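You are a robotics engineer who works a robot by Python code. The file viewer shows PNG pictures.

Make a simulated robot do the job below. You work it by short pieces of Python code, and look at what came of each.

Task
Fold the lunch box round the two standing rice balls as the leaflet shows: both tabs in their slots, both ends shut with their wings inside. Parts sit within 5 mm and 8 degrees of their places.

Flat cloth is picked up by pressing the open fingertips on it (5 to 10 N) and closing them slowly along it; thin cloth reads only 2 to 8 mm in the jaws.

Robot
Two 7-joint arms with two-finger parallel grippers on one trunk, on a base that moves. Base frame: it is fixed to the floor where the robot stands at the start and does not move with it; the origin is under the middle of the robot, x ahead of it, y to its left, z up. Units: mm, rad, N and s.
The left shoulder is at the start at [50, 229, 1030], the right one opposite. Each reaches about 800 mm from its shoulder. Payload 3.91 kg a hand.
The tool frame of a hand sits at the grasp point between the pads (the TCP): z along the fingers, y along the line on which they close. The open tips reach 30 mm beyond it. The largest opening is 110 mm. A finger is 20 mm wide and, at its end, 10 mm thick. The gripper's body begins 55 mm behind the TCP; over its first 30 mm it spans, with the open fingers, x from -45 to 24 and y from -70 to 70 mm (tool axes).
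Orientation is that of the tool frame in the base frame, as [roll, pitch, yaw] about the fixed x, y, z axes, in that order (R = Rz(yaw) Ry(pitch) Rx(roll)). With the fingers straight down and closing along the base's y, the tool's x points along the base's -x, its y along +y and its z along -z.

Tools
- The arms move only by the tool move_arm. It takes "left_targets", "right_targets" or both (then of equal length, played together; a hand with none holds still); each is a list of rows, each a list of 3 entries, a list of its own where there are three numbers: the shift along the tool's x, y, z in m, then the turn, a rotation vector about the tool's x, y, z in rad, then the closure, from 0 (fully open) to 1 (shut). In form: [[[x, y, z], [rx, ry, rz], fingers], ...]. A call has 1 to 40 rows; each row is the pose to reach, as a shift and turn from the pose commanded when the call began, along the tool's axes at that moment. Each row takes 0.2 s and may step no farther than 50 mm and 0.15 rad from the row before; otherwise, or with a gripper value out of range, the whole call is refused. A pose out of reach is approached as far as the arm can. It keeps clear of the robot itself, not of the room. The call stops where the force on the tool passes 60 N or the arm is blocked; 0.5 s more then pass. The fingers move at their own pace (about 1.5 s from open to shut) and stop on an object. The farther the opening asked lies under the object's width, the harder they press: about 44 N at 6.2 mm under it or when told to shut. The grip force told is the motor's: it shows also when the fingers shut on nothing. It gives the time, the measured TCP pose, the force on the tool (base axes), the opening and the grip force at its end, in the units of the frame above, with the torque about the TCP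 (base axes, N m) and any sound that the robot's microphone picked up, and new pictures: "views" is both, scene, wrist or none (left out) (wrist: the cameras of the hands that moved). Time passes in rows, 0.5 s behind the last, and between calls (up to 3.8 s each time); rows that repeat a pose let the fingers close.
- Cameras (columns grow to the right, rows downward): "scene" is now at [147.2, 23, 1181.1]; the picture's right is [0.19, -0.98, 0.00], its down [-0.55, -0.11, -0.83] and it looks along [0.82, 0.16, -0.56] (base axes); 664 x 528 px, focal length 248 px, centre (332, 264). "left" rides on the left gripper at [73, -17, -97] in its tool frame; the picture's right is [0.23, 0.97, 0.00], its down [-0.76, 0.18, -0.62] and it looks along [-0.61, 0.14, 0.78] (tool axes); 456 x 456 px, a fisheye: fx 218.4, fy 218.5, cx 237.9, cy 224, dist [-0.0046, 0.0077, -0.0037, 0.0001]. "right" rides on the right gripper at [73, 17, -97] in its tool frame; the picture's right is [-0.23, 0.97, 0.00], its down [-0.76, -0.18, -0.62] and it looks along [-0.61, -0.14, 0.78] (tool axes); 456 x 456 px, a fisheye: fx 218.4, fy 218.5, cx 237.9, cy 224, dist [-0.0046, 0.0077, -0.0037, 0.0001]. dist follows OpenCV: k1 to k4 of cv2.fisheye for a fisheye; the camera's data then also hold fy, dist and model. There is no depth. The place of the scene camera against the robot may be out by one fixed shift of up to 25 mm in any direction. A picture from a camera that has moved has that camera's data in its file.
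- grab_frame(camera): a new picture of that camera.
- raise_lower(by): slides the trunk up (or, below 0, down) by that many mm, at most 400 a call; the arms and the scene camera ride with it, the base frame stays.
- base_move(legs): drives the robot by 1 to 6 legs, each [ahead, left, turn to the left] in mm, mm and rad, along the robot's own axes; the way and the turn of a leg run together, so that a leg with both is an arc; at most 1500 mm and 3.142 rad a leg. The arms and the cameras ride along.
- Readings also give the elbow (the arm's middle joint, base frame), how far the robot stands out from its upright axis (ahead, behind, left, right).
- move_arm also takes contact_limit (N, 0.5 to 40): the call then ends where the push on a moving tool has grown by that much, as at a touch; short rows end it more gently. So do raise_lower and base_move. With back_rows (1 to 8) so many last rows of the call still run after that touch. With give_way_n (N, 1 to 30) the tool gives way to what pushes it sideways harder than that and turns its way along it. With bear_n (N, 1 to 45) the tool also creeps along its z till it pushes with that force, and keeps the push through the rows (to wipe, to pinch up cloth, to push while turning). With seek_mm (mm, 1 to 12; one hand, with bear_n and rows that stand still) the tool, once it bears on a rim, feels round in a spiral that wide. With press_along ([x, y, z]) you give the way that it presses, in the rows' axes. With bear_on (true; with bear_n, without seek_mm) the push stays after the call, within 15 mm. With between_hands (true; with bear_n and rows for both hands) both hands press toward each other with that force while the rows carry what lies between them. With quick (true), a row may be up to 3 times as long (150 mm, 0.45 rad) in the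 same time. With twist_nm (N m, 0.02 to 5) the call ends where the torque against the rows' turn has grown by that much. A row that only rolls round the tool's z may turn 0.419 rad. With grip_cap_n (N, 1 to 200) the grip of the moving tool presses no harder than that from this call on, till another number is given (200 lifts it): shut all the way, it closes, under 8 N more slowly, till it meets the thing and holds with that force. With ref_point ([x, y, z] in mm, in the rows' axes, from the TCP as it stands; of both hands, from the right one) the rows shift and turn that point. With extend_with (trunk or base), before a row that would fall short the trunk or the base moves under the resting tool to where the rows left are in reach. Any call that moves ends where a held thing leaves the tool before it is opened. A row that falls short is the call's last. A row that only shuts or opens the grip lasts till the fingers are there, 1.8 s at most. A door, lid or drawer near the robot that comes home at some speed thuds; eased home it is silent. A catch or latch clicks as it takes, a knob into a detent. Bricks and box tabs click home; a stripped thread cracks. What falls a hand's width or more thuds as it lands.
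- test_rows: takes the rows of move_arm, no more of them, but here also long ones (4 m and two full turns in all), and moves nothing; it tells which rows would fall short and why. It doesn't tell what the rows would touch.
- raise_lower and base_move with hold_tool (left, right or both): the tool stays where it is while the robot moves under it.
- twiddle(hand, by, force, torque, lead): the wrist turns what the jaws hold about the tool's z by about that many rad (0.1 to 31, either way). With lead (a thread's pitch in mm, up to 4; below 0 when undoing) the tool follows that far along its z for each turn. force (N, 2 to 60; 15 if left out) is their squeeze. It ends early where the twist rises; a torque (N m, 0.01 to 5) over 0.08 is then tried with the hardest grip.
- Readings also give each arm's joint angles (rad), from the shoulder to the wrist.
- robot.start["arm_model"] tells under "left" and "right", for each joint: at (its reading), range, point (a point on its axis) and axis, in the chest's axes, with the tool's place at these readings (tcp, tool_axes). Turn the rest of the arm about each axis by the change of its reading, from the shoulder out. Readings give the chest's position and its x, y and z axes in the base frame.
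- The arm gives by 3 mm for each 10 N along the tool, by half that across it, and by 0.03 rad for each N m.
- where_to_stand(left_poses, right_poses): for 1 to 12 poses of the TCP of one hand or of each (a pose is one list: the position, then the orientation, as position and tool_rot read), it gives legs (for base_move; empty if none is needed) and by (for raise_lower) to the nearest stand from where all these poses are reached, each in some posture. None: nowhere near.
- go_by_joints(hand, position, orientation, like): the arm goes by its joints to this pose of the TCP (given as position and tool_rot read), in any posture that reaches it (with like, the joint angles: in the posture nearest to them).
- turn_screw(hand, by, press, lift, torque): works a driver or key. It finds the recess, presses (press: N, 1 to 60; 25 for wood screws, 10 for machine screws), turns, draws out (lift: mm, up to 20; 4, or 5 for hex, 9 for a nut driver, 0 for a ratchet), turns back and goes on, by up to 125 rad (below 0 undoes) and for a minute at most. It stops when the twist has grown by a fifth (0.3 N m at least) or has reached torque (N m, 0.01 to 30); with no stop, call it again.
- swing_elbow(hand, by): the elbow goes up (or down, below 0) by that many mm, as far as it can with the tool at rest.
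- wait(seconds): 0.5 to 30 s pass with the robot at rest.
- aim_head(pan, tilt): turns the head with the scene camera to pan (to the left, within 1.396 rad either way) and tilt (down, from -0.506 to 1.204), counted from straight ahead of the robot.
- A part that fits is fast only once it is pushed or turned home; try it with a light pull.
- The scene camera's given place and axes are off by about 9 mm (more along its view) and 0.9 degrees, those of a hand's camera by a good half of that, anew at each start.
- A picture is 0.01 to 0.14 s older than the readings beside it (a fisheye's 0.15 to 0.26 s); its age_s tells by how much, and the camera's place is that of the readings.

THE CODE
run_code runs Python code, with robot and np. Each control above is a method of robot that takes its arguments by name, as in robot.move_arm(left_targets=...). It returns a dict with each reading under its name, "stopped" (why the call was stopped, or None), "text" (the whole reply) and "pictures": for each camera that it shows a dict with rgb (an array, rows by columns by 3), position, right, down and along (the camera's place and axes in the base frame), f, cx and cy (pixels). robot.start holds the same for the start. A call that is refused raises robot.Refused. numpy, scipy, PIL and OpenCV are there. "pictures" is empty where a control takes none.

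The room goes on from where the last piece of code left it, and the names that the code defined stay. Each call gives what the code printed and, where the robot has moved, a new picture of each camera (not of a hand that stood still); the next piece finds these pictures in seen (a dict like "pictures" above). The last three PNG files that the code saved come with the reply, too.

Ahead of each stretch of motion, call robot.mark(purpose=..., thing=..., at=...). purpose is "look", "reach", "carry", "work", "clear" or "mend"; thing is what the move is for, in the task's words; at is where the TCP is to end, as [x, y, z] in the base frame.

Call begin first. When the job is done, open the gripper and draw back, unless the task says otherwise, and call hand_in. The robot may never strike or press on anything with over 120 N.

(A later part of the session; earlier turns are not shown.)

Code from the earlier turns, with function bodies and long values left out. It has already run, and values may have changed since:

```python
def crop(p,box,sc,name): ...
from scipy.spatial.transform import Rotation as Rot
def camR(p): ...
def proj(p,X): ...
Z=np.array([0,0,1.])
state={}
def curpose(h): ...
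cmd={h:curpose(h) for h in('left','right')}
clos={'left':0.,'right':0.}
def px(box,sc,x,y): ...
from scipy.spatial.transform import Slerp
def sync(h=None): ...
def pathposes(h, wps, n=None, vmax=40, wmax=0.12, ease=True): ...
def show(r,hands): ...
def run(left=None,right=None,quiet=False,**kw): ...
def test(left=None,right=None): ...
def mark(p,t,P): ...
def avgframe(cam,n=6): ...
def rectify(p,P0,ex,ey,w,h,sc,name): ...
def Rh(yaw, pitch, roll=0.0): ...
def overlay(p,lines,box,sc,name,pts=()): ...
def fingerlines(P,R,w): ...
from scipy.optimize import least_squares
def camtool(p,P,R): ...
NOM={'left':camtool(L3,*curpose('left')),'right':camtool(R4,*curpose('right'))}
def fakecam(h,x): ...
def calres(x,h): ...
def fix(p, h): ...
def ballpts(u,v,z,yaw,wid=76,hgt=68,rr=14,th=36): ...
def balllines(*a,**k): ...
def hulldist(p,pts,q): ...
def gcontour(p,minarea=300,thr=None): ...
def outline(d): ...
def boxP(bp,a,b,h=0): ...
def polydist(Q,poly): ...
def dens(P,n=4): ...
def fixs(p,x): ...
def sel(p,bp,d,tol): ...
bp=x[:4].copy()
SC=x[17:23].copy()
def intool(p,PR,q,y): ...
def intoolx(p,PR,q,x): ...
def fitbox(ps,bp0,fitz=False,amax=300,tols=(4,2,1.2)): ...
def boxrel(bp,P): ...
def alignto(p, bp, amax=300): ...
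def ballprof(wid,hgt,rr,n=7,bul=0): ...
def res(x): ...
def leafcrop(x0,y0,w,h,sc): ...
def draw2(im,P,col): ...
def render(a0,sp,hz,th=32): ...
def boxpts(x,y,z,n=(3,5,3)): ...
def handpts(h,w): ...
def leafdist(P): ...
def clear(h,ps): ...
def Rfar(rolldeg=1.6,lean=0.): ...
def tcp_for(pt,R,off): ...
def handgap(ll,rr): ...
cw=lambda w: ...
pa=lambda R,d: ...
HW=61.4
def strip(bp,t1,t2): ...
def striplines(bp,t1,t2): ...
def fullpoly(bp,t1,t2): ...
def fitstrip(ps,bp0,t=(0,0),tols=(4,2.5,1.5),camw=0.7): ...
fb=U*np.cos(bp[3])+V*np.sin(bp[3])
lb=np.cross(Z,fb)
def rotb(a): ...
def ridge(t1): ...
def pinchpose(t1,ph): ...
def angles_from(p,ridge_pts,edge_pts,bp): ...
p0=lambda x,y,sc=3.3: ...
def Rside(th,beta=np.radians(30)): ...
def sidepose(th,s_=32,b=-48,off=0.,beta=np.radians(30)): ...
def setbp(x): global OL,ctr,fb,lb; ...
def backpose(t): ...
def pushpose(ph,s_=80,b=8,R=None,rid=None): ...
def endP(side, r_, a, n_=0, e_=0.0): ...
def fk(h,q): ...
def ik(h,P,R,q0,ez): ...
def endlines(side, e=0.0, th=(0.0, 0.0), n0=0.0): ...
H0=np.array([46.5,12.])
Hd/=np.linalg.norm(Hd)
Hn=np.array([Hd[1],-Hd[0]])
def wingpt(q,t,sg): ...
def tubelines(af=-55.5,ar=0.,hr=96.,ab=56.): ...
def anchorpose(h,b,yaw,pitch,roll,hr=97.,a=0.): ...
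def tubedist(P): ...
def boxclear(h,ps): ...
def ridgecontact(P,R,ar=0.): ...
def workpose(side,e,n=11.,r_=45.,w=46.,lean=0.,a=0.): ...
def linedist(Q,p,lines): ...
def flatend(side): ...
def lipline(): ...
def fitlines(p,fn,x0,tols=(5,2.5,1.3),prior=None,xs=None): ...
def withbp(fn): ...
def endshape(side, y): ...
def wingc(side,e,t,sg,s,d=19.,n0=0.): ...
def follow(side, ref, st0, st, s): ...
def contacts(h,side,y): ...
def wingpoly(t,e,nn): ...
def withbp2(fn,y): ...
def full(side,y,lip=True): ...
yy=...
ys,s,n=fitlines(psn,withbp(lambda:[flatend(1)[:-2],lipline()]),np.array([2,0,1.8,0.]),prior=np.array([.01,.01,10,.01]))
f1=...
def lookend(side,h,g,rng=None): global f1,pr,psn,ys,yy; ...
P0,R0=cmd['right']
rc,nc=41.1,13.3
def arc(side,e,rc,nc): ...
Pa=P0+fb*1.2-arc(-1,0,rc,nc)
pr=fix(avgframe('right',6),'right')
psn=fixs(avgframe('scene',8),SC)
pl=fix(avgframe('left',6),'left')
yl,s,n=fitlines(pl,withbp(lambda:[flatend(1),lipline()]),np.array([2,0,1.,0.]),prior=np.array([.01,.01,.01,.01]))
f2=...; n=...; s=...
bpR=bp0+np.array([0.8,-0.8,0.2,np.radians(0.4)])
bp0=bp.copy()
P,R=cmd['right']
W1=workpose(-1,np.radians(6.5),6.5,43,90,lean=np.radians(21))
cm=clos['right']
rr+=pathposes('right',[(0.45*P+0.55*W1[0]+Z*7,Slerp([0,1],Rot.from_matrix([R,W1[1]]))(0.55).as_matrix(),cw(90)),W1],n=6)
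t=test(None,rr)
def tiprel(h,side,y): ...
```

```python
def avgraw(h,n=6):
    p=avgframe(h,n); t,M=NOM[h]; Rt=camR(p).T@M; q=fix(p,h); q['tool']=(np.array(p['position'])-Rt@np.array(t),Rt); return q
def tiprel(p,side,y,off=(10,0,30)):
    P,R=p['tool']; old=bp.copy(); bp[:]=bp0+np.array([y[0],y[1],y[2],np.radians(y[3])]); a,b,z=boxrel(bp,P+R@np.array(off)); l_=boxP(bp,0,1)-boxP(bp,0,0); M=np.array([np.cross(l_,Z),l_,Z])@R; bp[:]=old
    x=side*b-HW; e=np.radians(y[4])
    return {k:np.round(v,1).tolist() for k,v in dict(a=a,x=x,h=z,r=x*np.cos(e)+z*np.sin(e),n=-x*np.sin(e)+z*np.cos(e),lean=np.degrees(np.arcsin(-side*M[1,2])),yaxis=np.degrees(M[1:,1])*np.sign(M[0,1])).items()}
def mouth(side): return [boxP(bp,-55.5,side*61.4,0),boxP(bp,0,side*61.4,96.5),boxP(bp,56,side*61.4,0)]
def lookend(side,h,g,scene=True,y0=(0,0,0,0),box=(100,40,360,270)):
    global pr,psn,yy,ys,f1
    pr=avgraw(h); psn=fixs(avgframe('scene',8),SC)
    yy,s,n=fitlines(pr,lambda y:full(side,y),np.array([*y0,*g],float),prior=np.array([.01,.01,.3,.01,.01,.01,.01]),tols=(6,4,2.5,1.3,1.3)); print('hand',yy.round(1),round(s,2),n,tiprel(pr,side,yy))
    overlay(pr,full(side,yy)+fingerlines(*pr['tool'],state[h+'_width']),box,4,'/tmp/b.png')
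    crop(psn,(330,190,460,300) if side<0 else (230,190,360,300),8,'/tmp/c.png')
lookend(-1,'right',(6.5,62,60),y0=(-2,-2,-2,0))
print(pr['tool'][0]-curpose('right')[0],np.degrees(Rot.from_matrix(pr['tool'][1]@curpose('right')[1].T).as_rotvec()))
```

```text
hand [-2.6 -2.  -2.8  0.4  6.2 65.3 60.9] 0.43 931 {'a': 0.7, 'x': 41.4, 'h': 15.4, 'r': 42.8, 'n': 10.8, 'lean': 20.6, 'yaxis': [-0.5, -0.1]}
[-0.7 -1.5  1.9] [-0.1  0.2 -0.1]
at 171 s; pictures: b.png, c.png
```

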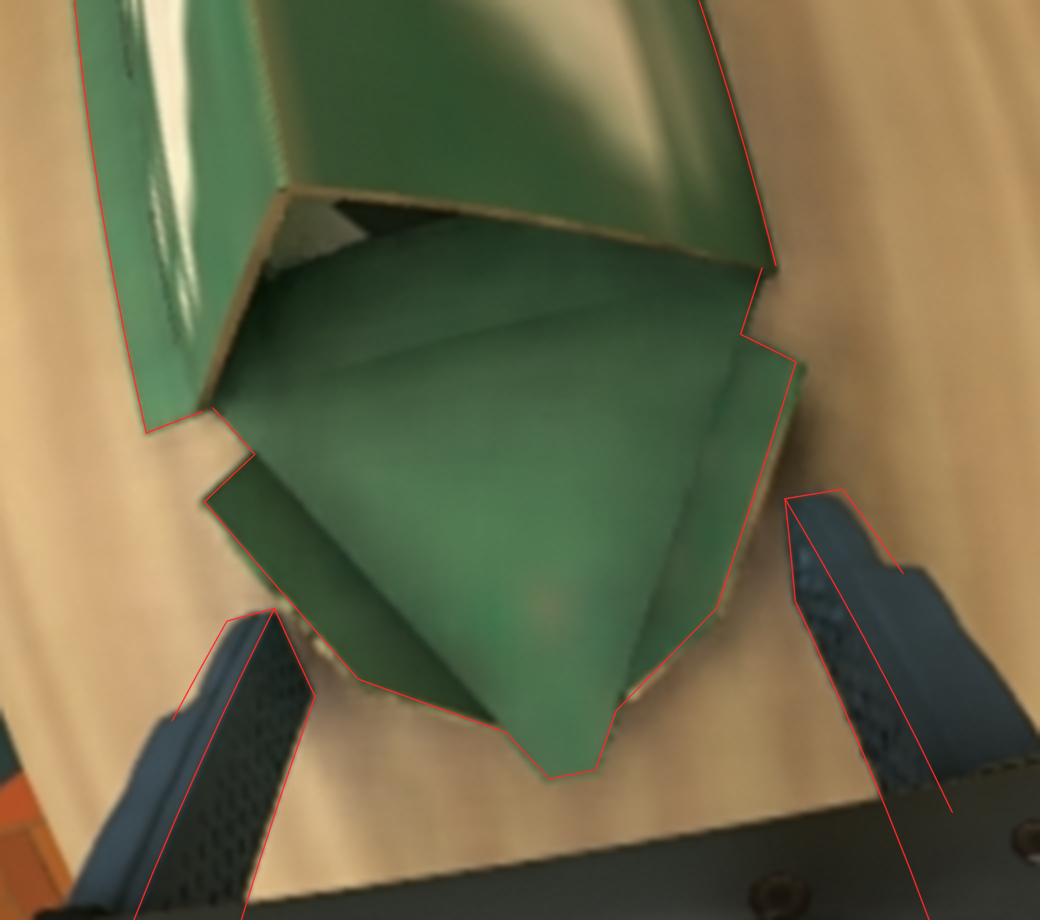

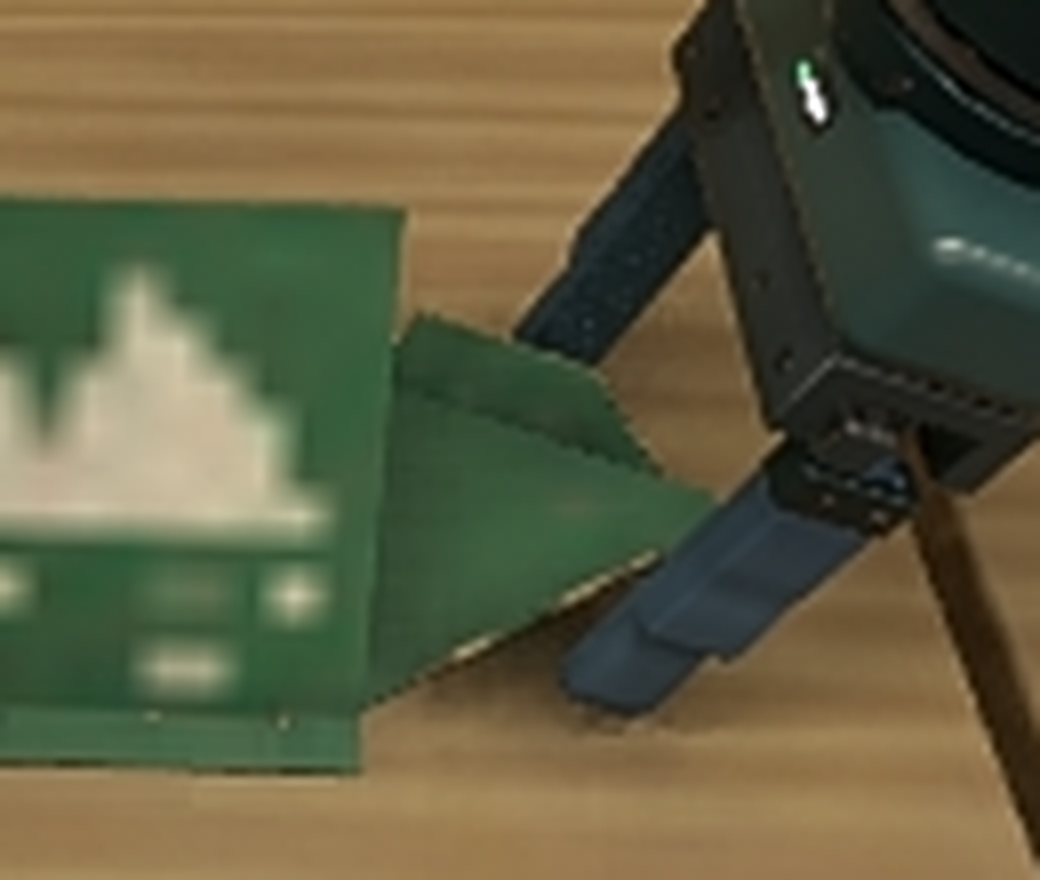

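```python
def transfer(L,ya,yb):
    A=bp0+np.array([*ya[:3],np.radians(ya[3])]); B=bp0+np.array([*yb[:3],np.radians(yb[3])])
    return [[boxP(B,*boxrel(A,p)) for p in l] for l in L]
pl=avgraw('left',8)
ys,s,n=fitlines(psn,withbp(lambda:[flatend(1)[:-2],lipline()]),np.array([2,0,1.8,0.]),prior=np.array([.01,.01,10,.01]))
yl,s,n=fitlines(pl,withbp(lambda:[flatend(1),lipline()]),np.array([2,0,1.,0.]),prior=np.array([.01,.01,.01,.01])); print(ys,yl)
L=[endshape(-1,yy)]+fingerlines(*pr['tool'],state['right_width'])+withbp2(lambda:[lipline()],yy)
overlay(psn,transfer(L,yy,ys),(360,210,450,290),12,'/tmp/c.png')
overlay(pl,transfer(L,yy,yl),(100,30,200,130),10,'/tmp/a.png');
```

```text
[ 2.4 -0.   1.8 -0.3] [ 1.5 -0.2  2.3 -0.2]
at 171 s; pictures: c.png, a.png
```

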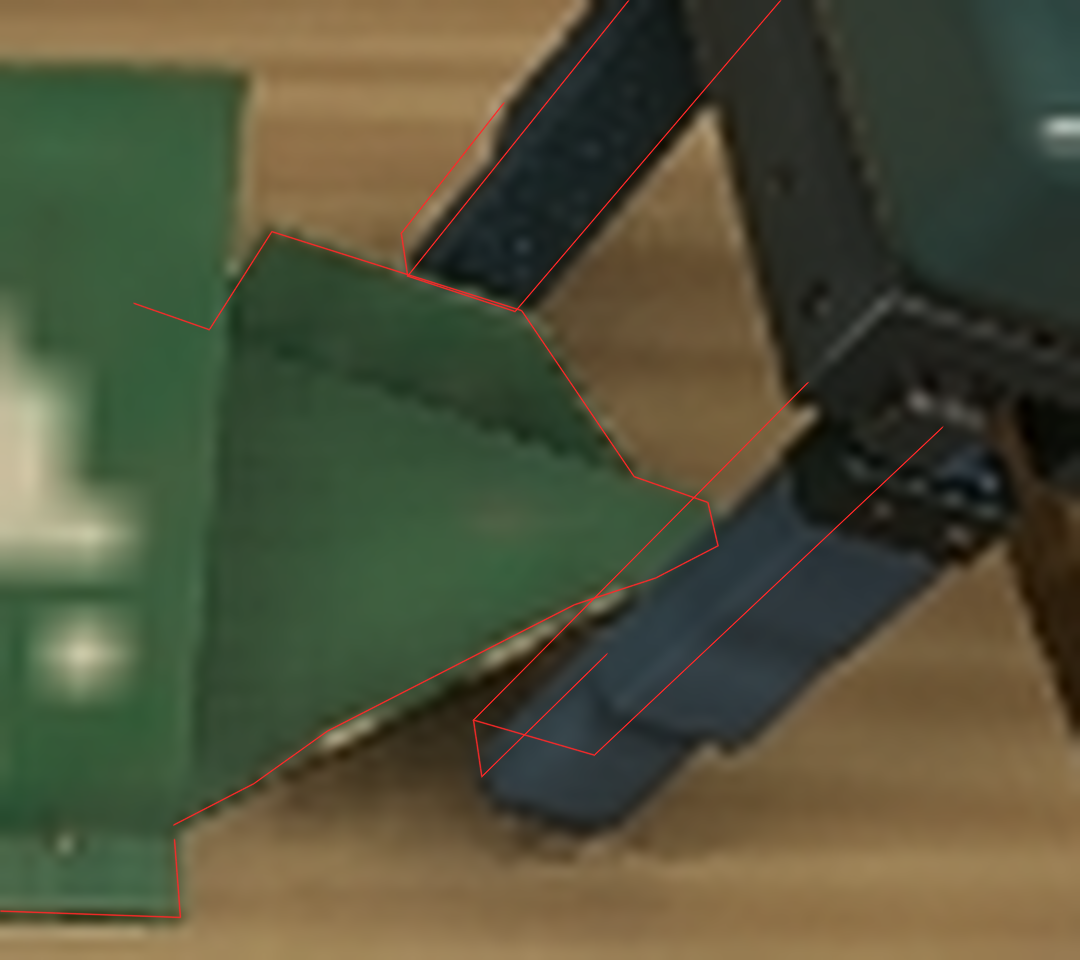

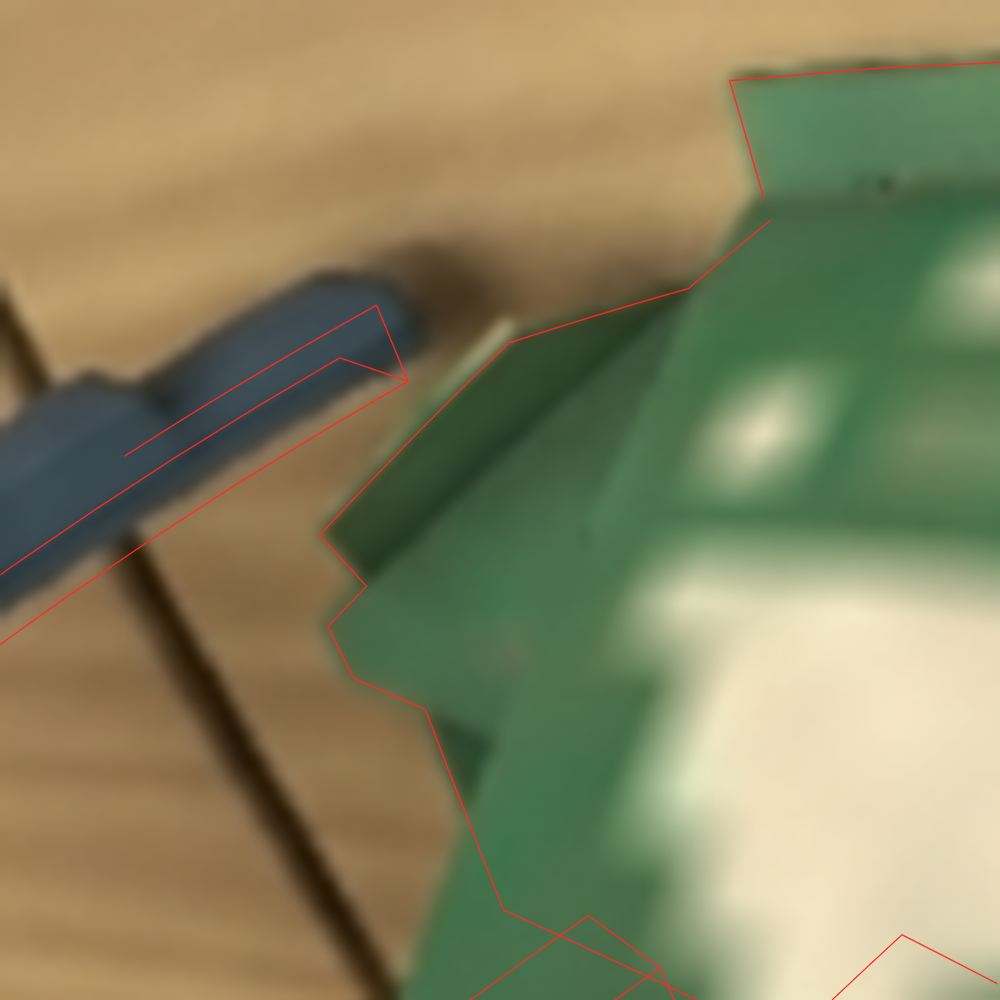

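```python
P0,R0=cmd['right']; rc,nc=42.,9.5
Pb=P0-Z*2-fb*1.0; Pa=Pb-arc(-1,3,rc,nc)
rr=[(P0-Z*1-fb*0.5,R0,cw(82)),(Pb,R0,cw(73)),(Pb,R0,cw(66)),(Pb,R0,cw(61))]+[(Pa+arc(-1,e,rc,nc),R0,cw(61)) for e in (4,8,14,20,26,31,33,33)]
t=test(None,rr); print(t,boxclear('right',rr).round())
if 'every row is in reach' in t:
    mark('work','right end',rr[-1][0])
    r=run(None,rr,grip_cap_n=12)
print(state['left_ft_force'])
lookend(-1,'right',(32,90,90),y0=(-1,-1,-1,0))
```

```text
every row is in reach [42. 42. 42. 42. 42. 41. 39. 37. 34. 32. 31. 31.]
right uvz [ 649.2 -377.5  854.6] cmd [ 649.5 -376.3  852.3] rot err 0.4 F [-1.3 -2.5  0.3] w 60.8 grip 1.3 q [1.183, 0.756, -1.086, 1.857, -1.614, 1.529, -0.496] elbow [ 476.  -678.6  955.9]
stopped: None ["right joints allow a turn about the tool's z of: [3.491, -2.443]"] chest z 1035.6
[-1.1, 0.8, 11.0]
hand [-0.6  0.3 -0.4 -0.2 32.8 94.2 87.9] 0.43 813 {'a': 0.5, 'x': 32.0, 'h': 31.8, 'r': 44.1, 'n': 9.4, 'lean': 20.6, 'yaxis': [-0.1, 0.1]}
at 175 s; pictures: scene, right, b.png, c.png
```

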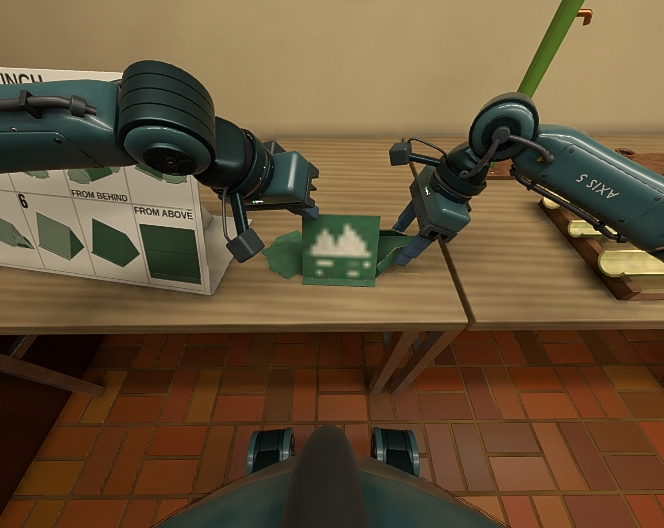

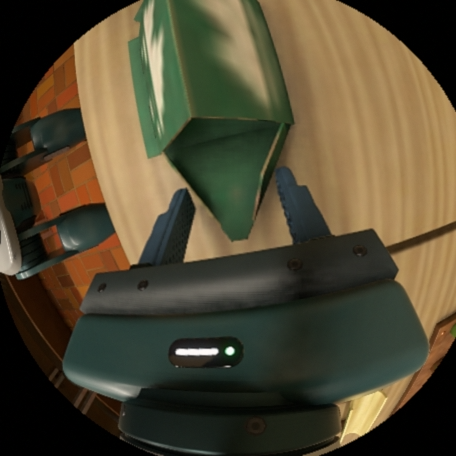

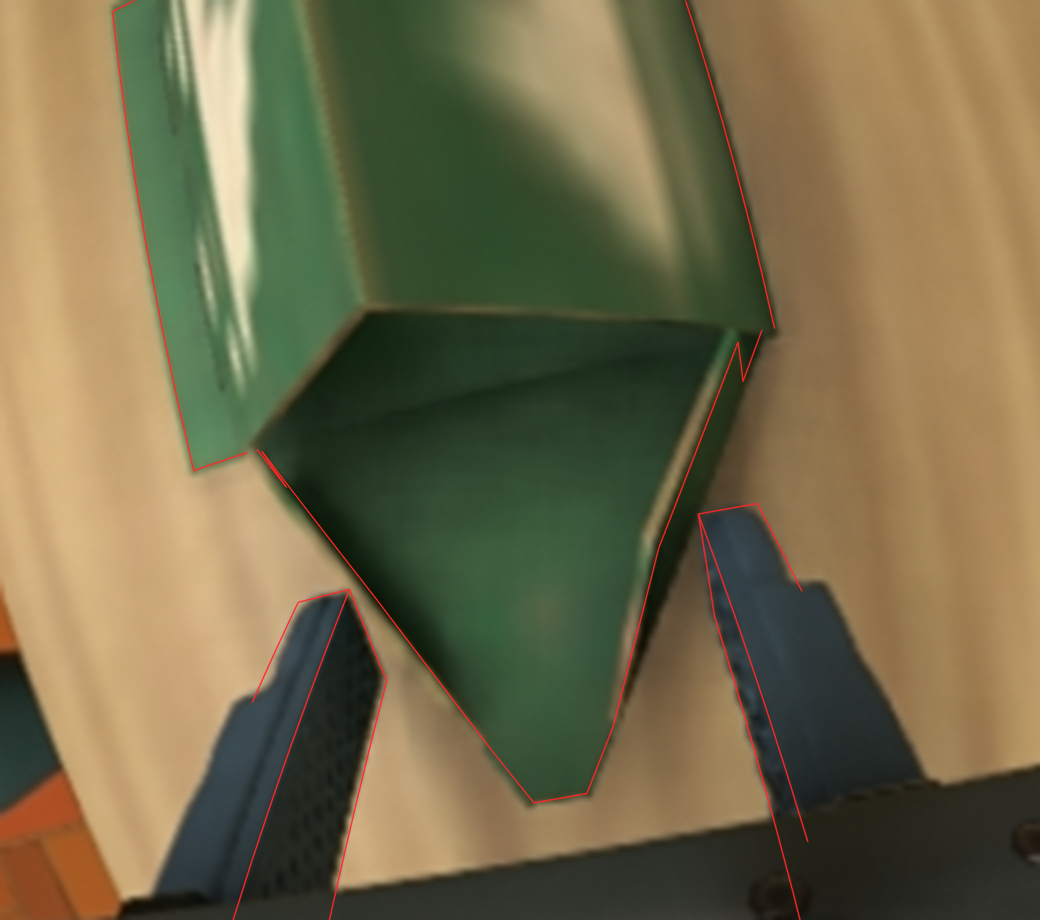

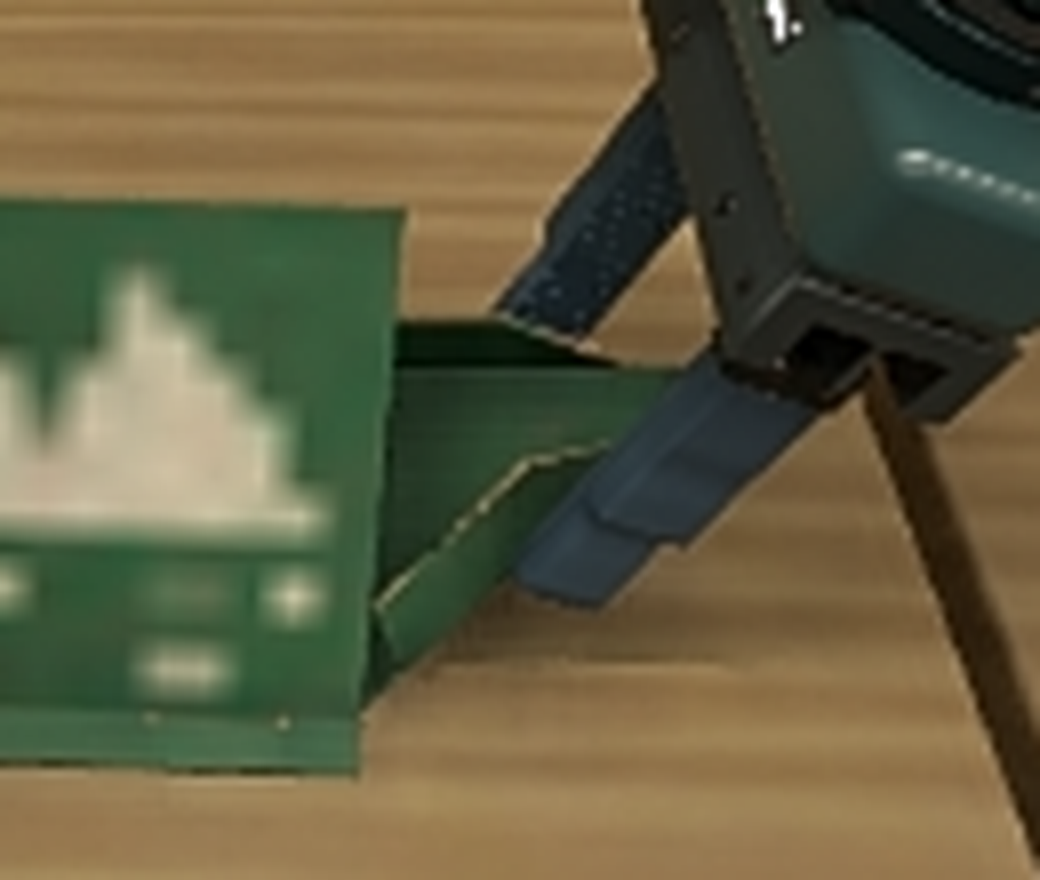

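```python
P0,R0=cmd['right']; rc,nc=41.,8.5
Pa=P0-arc(-1,33,rc,nc)
rr=[(Pa+arc(-1,e,rc-dr,nc),R0,cw(w)) for e,dr,w in ((31.5,0,61),(30.5,0.3,57),(30,0.9,53),(30,1.2,49),(30,1.2,49))]
t=test(None,rr); print(t)
if 'every row is in reach' in t:
    mark('work','right end wings',rr[-1][0])
    r=run(None,rr,grip_cap_n=10)
print(state['left_ft_force'])
lookend(-1,'right',(30,108,108),y0=(-1,0,-1,0))
crop(pr,(145,95,310,255),6.5,'/tmp/b.png')
pl=avgraw('left'); crop(pl,(110,30,210,140),9,'/tmp/a.png')
```

```text
every row is in reach
right uvz [ 649.5 -375.8  851.2] cmd [ 649.5 -376.8  850.1] rot err 0.5 F [-0.8 -0.9  0.4] w 49.1 grip 0.5 q [1.18, 0.752, -1.089, 1.852, -1.618, 1.527, -0.497] elbow [ 476.1 -678.   953.4]
stopped: None ["right joints allow a turn about the tool's z of: [3.491, -2.443]"] chest z 1035.6
[-2.2, 0.0, 10.2]
hand [  0.3  -1.9  -2.   -0.3  10.4 106.  114.9] 0.51 848 {'a': 1.0, 'x': 29.8, 'h': 29.8, 'r': 34.7, 'n': 23.9, 'lean': 20.5, 'yaxis': [0.1, -0.1]}
at 178 s; pictures: scene, right, c.png, b.png, a.png
```

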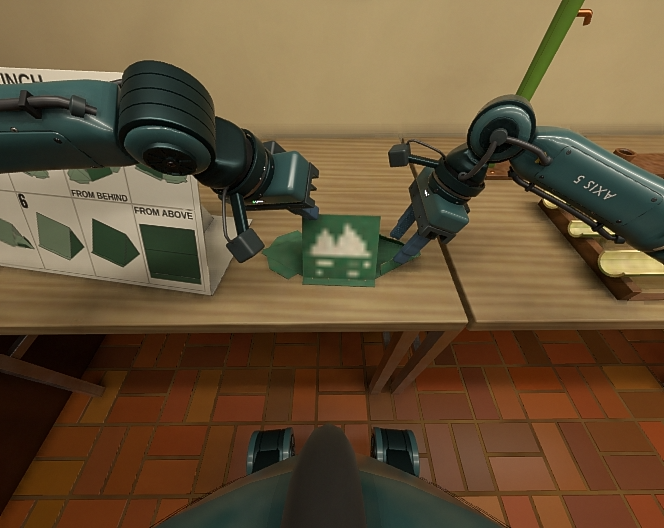

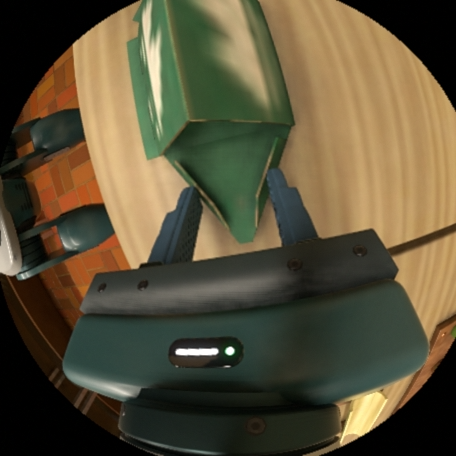

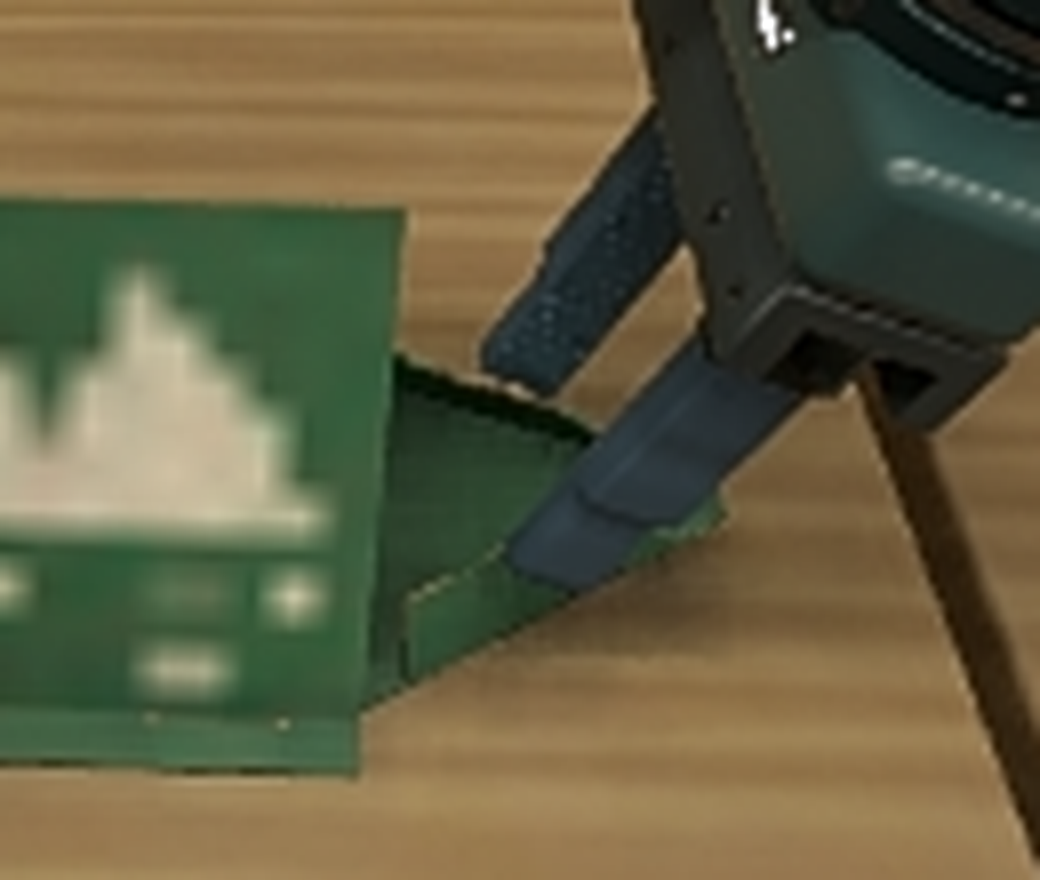

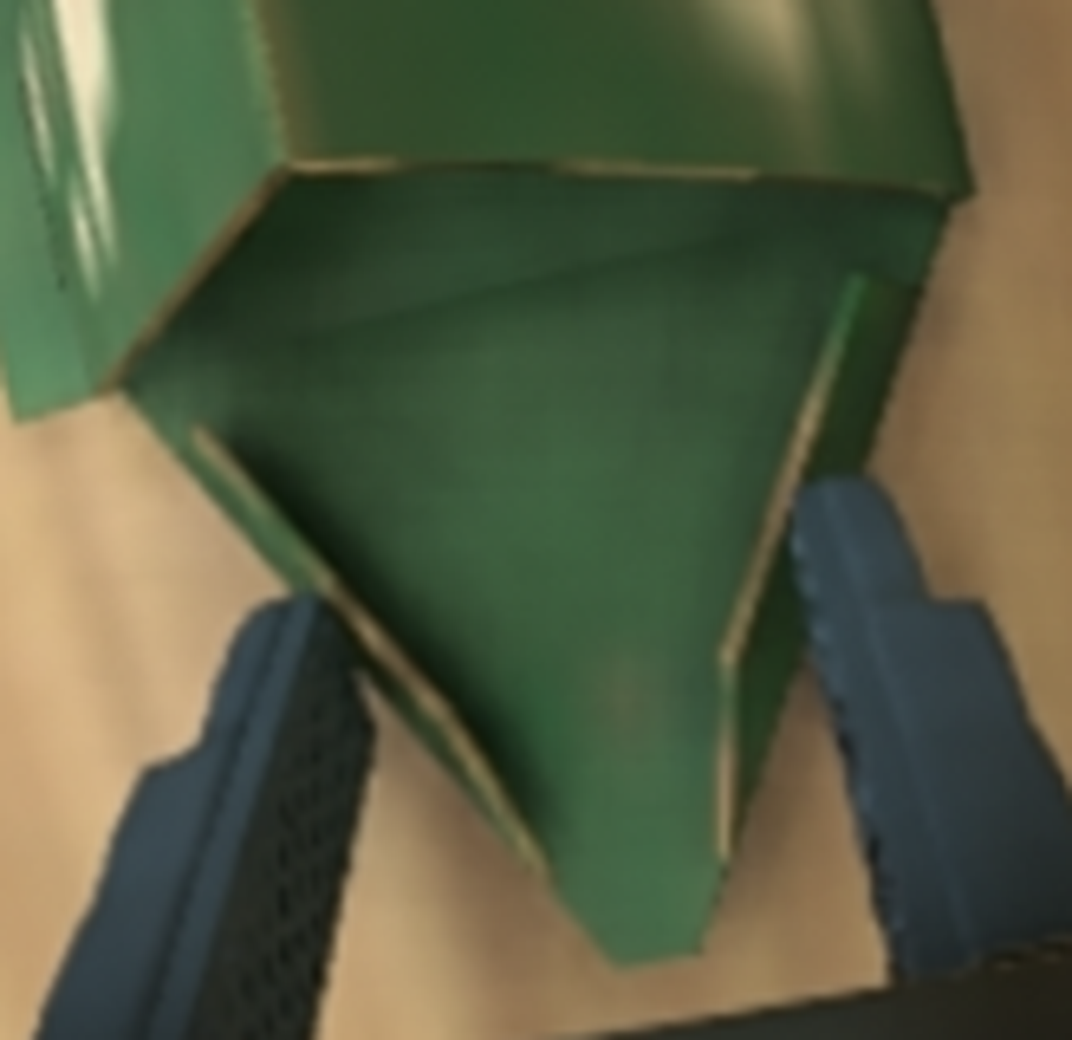

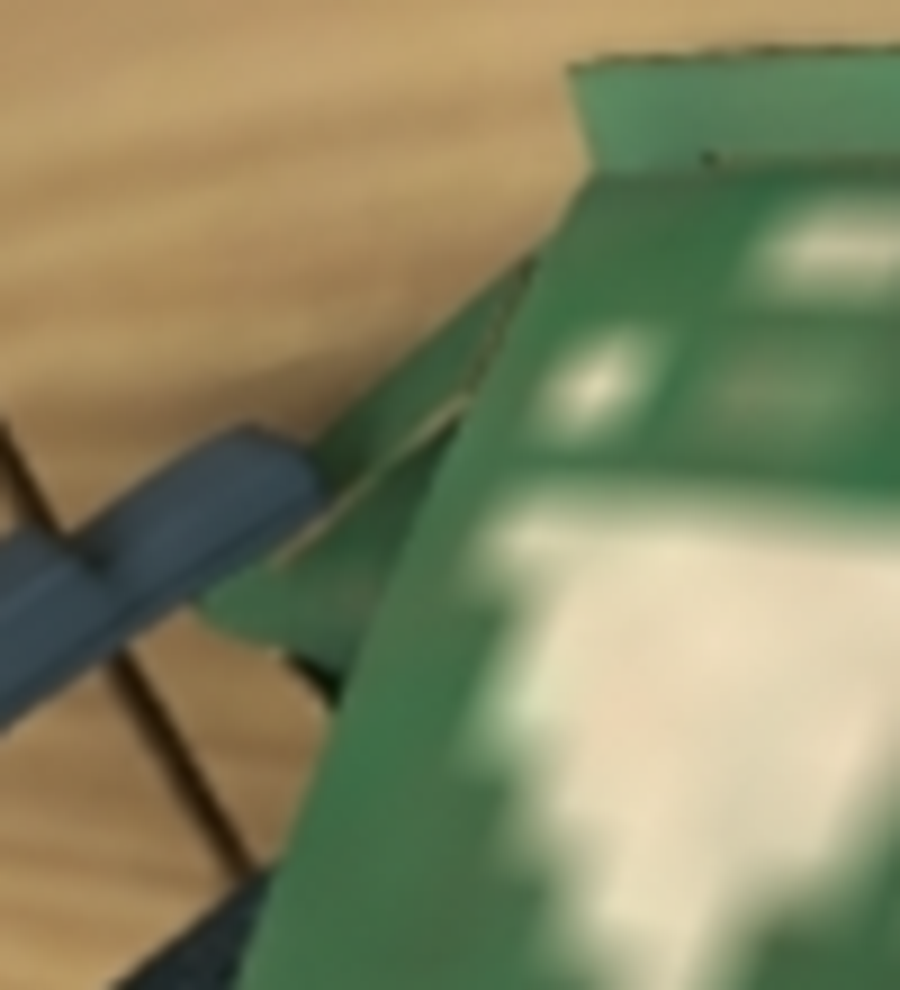

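```python
def wpt(side,y,q,t,sg,nn=0.):
    # point of a wing with the hinge at mid thickness; nn>0 toward its outer face
    q=np.array(q,float); s=(q-H0)@Hd; d=(q-H0)@Hn; t=np.radians(t); e=np.radians(y[4])
    p=H0+s*Hd+(d*np.cos(t)+nn*np.sin(t))*Hn; n=d*np.sin(t)-nn*np.cos(t)
    return withbp2(lambda:endP(side,p[1],sg*p[0],n,e)-Z*1.0,y)
def tript(side,y,r_,a,n): return withbp2(lambda:endP(side,r_,a,n,np.radians(y[4]))-Z*1.0,y)
def trishape(side,y):
    tip=[tript(side,y,r_,a,1) for r_,a in ((76,-9.5),(84.7,-4.4),(84.7,4.4),(76,9.5))]
    return [tip]+[[wpt(side,y,q,105,sg,1) for q in ((46.5,12),(10.3,74.6))] for sg in(-1,1)]+withbp2(lambda:[lipline(),[boxP(bp,56.2,side*61.4,-0.5),boxP(bp,56.2,-side*20,-0.5)]],y)
y5,s,n=fitlines(pr,lambda y:trishape(-1,y),np.array([0,-1,-1,0,10.]),prior=np.array([.01,.01,.3,.01,.01]),tols=(3,2,1.3,1.3)); print(y5.round(1),s,n,tiprel(pr,-1,y5))
B_=(145,95,310,255)
obs={-1:[((60,26.7),(197,430)),((39.3,63.4),(445,712))],1:[((60,26.7),(857,277)),((39.3,63.4),(726,657))]}
th={}
for sg in obs:
    f=least_squares(lambda t:np.concatenate([proj(pr,wpt(-1,y5,q,t[0],sg))[0]-px(B_,6.5,*u) for q,u in obs[sg]]),[110.]); th[sg]=f.x[0]; print(sg,f.x,f.fun)
def winglines(side,y,th): return [[wpt(side,y,q,th[sg],sg) for q in ((46.5,12),(60,26.7),(39.3,63.4),(10.3,74.6))] for sg in(-1,1)]
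overlay(pr,trishape(-1,y5)+winglines(-1,y5,th)+fingerlines(*pr['tool'],state['right_width']),B_,6.5,'/tmp/b.png')
ys,s,n=fitlines(psn,withbp(lambda:[flatend(1)[:-2],lipline()]),np.array([2,0,1.8,0.]),prior=np.array([.01,.01,10,.01])); print(ys)
```

```text
[ 0.3 -0.4 -2.4 -0.  11.5] 0.4328503694020769 684 {'a': 0.8, 'x': 31.3, 'h': 30.1, 'r': 36.6, 'n': 23.2, 'lean': 20.5, 'yaxis': [-0.1, -0.1]}
-1 [110.8] [-0.5 -0.9 -2.4 -2.7]
1 [108.6] [ 0.2 -1.1  1.2 -3.3]
[ 2.1 -0.2  1.8 -0.6]
at 178 s; pictures: b.png
```

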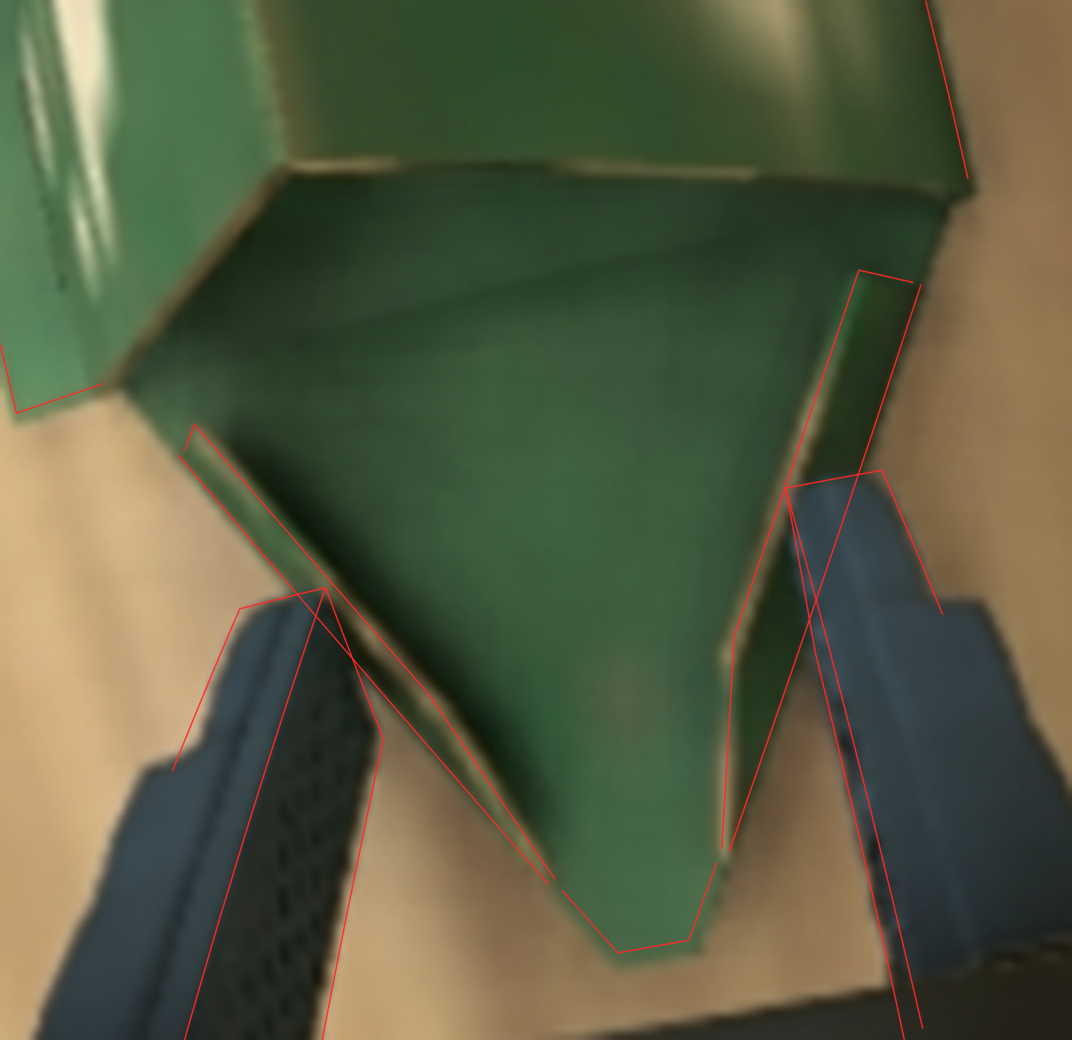

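```python
P0,R0=cmd['right']; rc,nc=42.,10.5
Pb2=Pb+Z*1.0-fb*0.3; Pa=Pb2-arc(-1,3,rc,nc)
d=Pb2-P0; dz=d@Z; dxy=d-Z*dz; print(d@fb,d@lb,dz)
rr=[(P0,R0,cw(70)),(P0+dxy*0.3,R0,cw(92)),(P0+dxy*0.7+Z*dz*0.15,R0,cw(92)),(P0+dxy*0.95+Z*dz*0.5,R0,cw(92)),(P0+dxy+Z*dz*0.85,R0,cw(92)),(Pb2,R0,cw(92))]
t=test(None,rr); print(t)
mark('mend','right end wings',Pb2)
r=run(None,rr,grip_cap_n=200)
lookend(-1,'right',(8,62,60),y0=(-1,-1,-1,0))
```

```text
-0.29999999999988436 -10.93340627183313 -15.959434792756042
every row is in reach
right uvz [ 649.9 -386.8  833.9] cmd [ 648.7 -387.7  834.1] rot err 0.6 F [-0.2 -0.3 -0.6] w 92.1 grip 0.2 q [1.143, 0.787, -1.096, 1.857, -1.635, 1.496, -0.534] elbow [ 463.9 -685.5  945.7]
stopped: None ["right joints allow a turn about the tool's z of: [3.491, -2.443]"] chest z 1035.6
hand [-0.2 -0.9 -1.9 -0.1 11.1 64.7 62.9] 0.47 960 {'a': 0.4, 'x': 41.4, 'h': 13.4, 'r': 43.3, 'n': 5.2, 'lean': 20.3, 'yaxis': [-0.1, 0.1]}
at 180 s; pictures: scene, right, b.png, c.png
```

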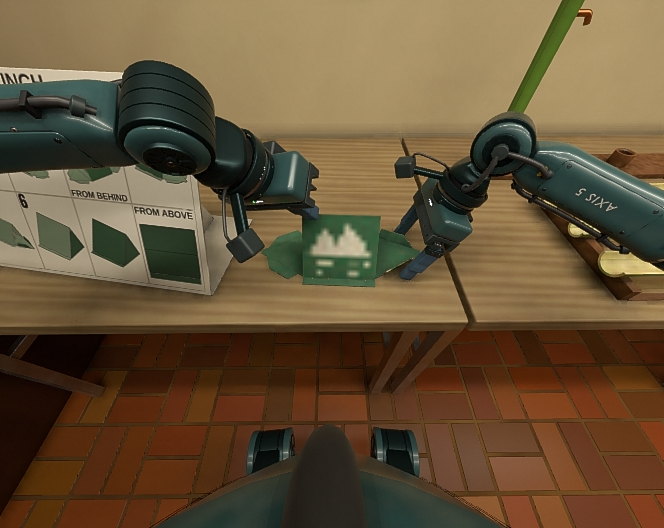

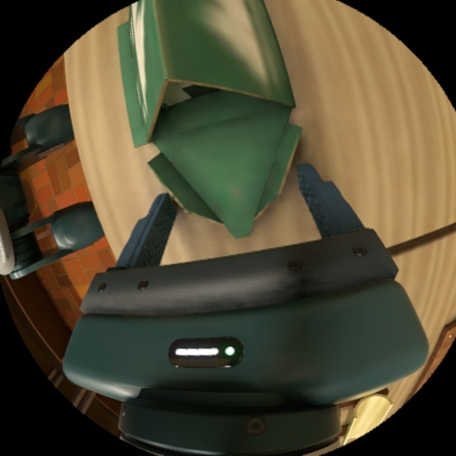

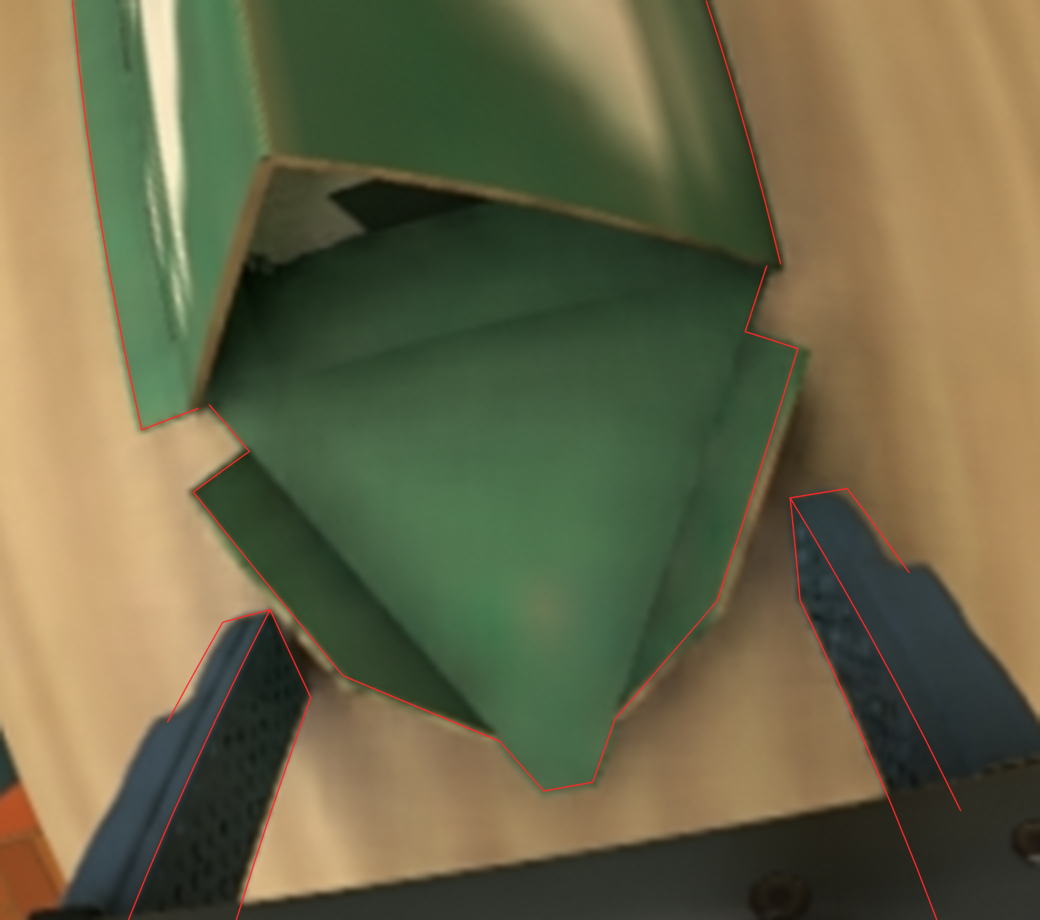

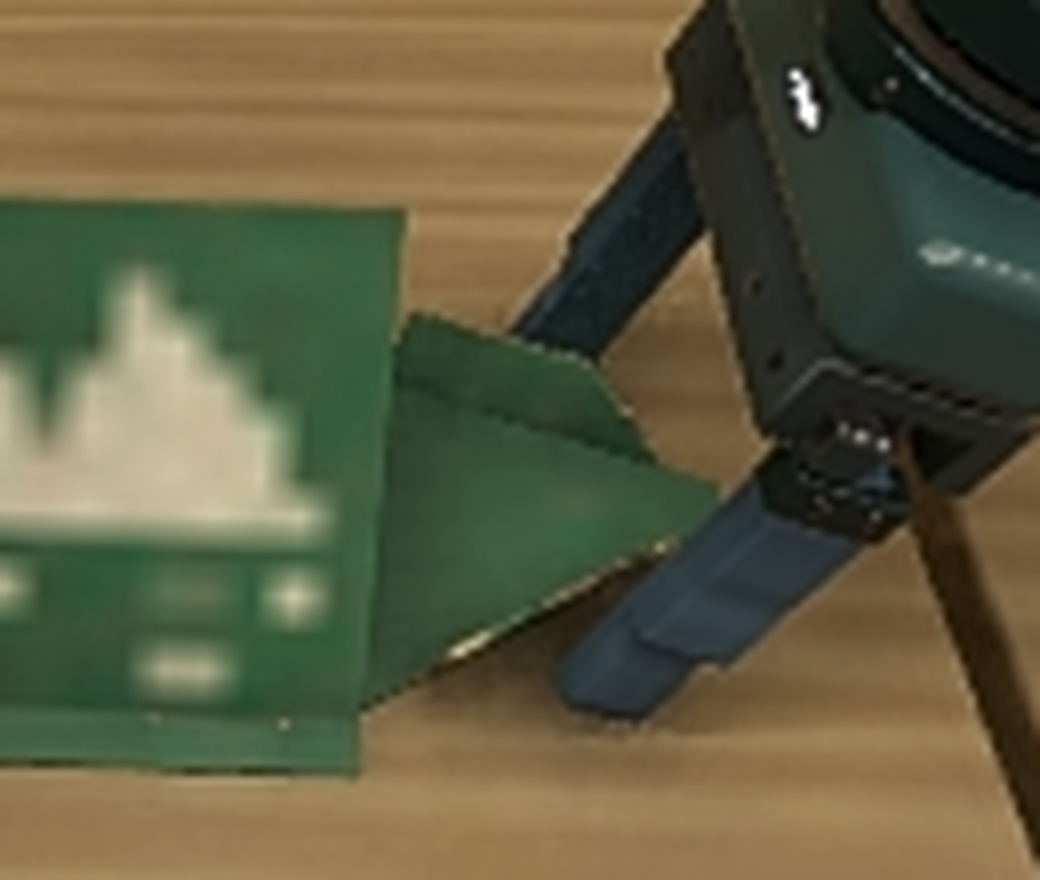

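```python
P0,R0=cmd['right']
rr=[(Pa+arc(-1,e,rc,nc),R0,cw(w)) for e,w in ((7,88),(10,82),(10.5,73),(10.5,66),(10.5,61),(12,61),(16,61),(22,61),(27,61),(30,61),(30,61))]
t=test(None,rr); print(t)
if 'every row is in reach' in t:
    mark('work','right end',rr[-1][0])
    r=run(None,rr,grip_cap_n=12)
print(state['left_ft_force'])
pr=avgraw('right',10); psn=fixs(avgframe('scene',8),SC)
y5,s,n=fitlines(pr,lambda y:trishape(-1,y),np.array([0,-1,-1,0,30.]),prior=np.array([.01,.01,.3,.01,.01]),tols=(5,3,2,1.3,1.3)); print(y5.round(1),s,n,tiprel(pr,-1,y5))
overlay(pr,trishape(-1,y5)+winglines(-1,y5,{-1:95,1:95}),B_,6.5,'/tmp/a.png'); crop(pr,B_,6.5,'/tmp/b.png'); crop(psn,(350,210,440,290),11,'/tmp/c.png')
```

```text
every row is in reach
right uvz [ 649.4 -377.8  853. ] cmd [ 649.1 -377.4  851.6] rot err 0.6 F [-1.6 -0.7  1.2] w 61.2 grip 0.9 q [1.18, 0.756, -1.086, 1.857, -1.618, 1.529, -0.496] elbow [ 479.  -679.2  951. ]
stopped: None ["right joints allow a turn about the tool's z of: [3.491, -2.443]"] chest z 1035.6
[-0.3, 1.6, 9.7]
[-0.9  1.8 -1.6 -0.2 15.4] 0.4524155530915201 709 {'a': 0.9, 'x': 32.9, 'h': 31.1, 'r': 40.0, 'n': 21.2, 'lean': 20.4, 'yaxis': [0.1, -0.0]}
at 184 s; pictures: scene, right, a.png, b.png, c.png
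```

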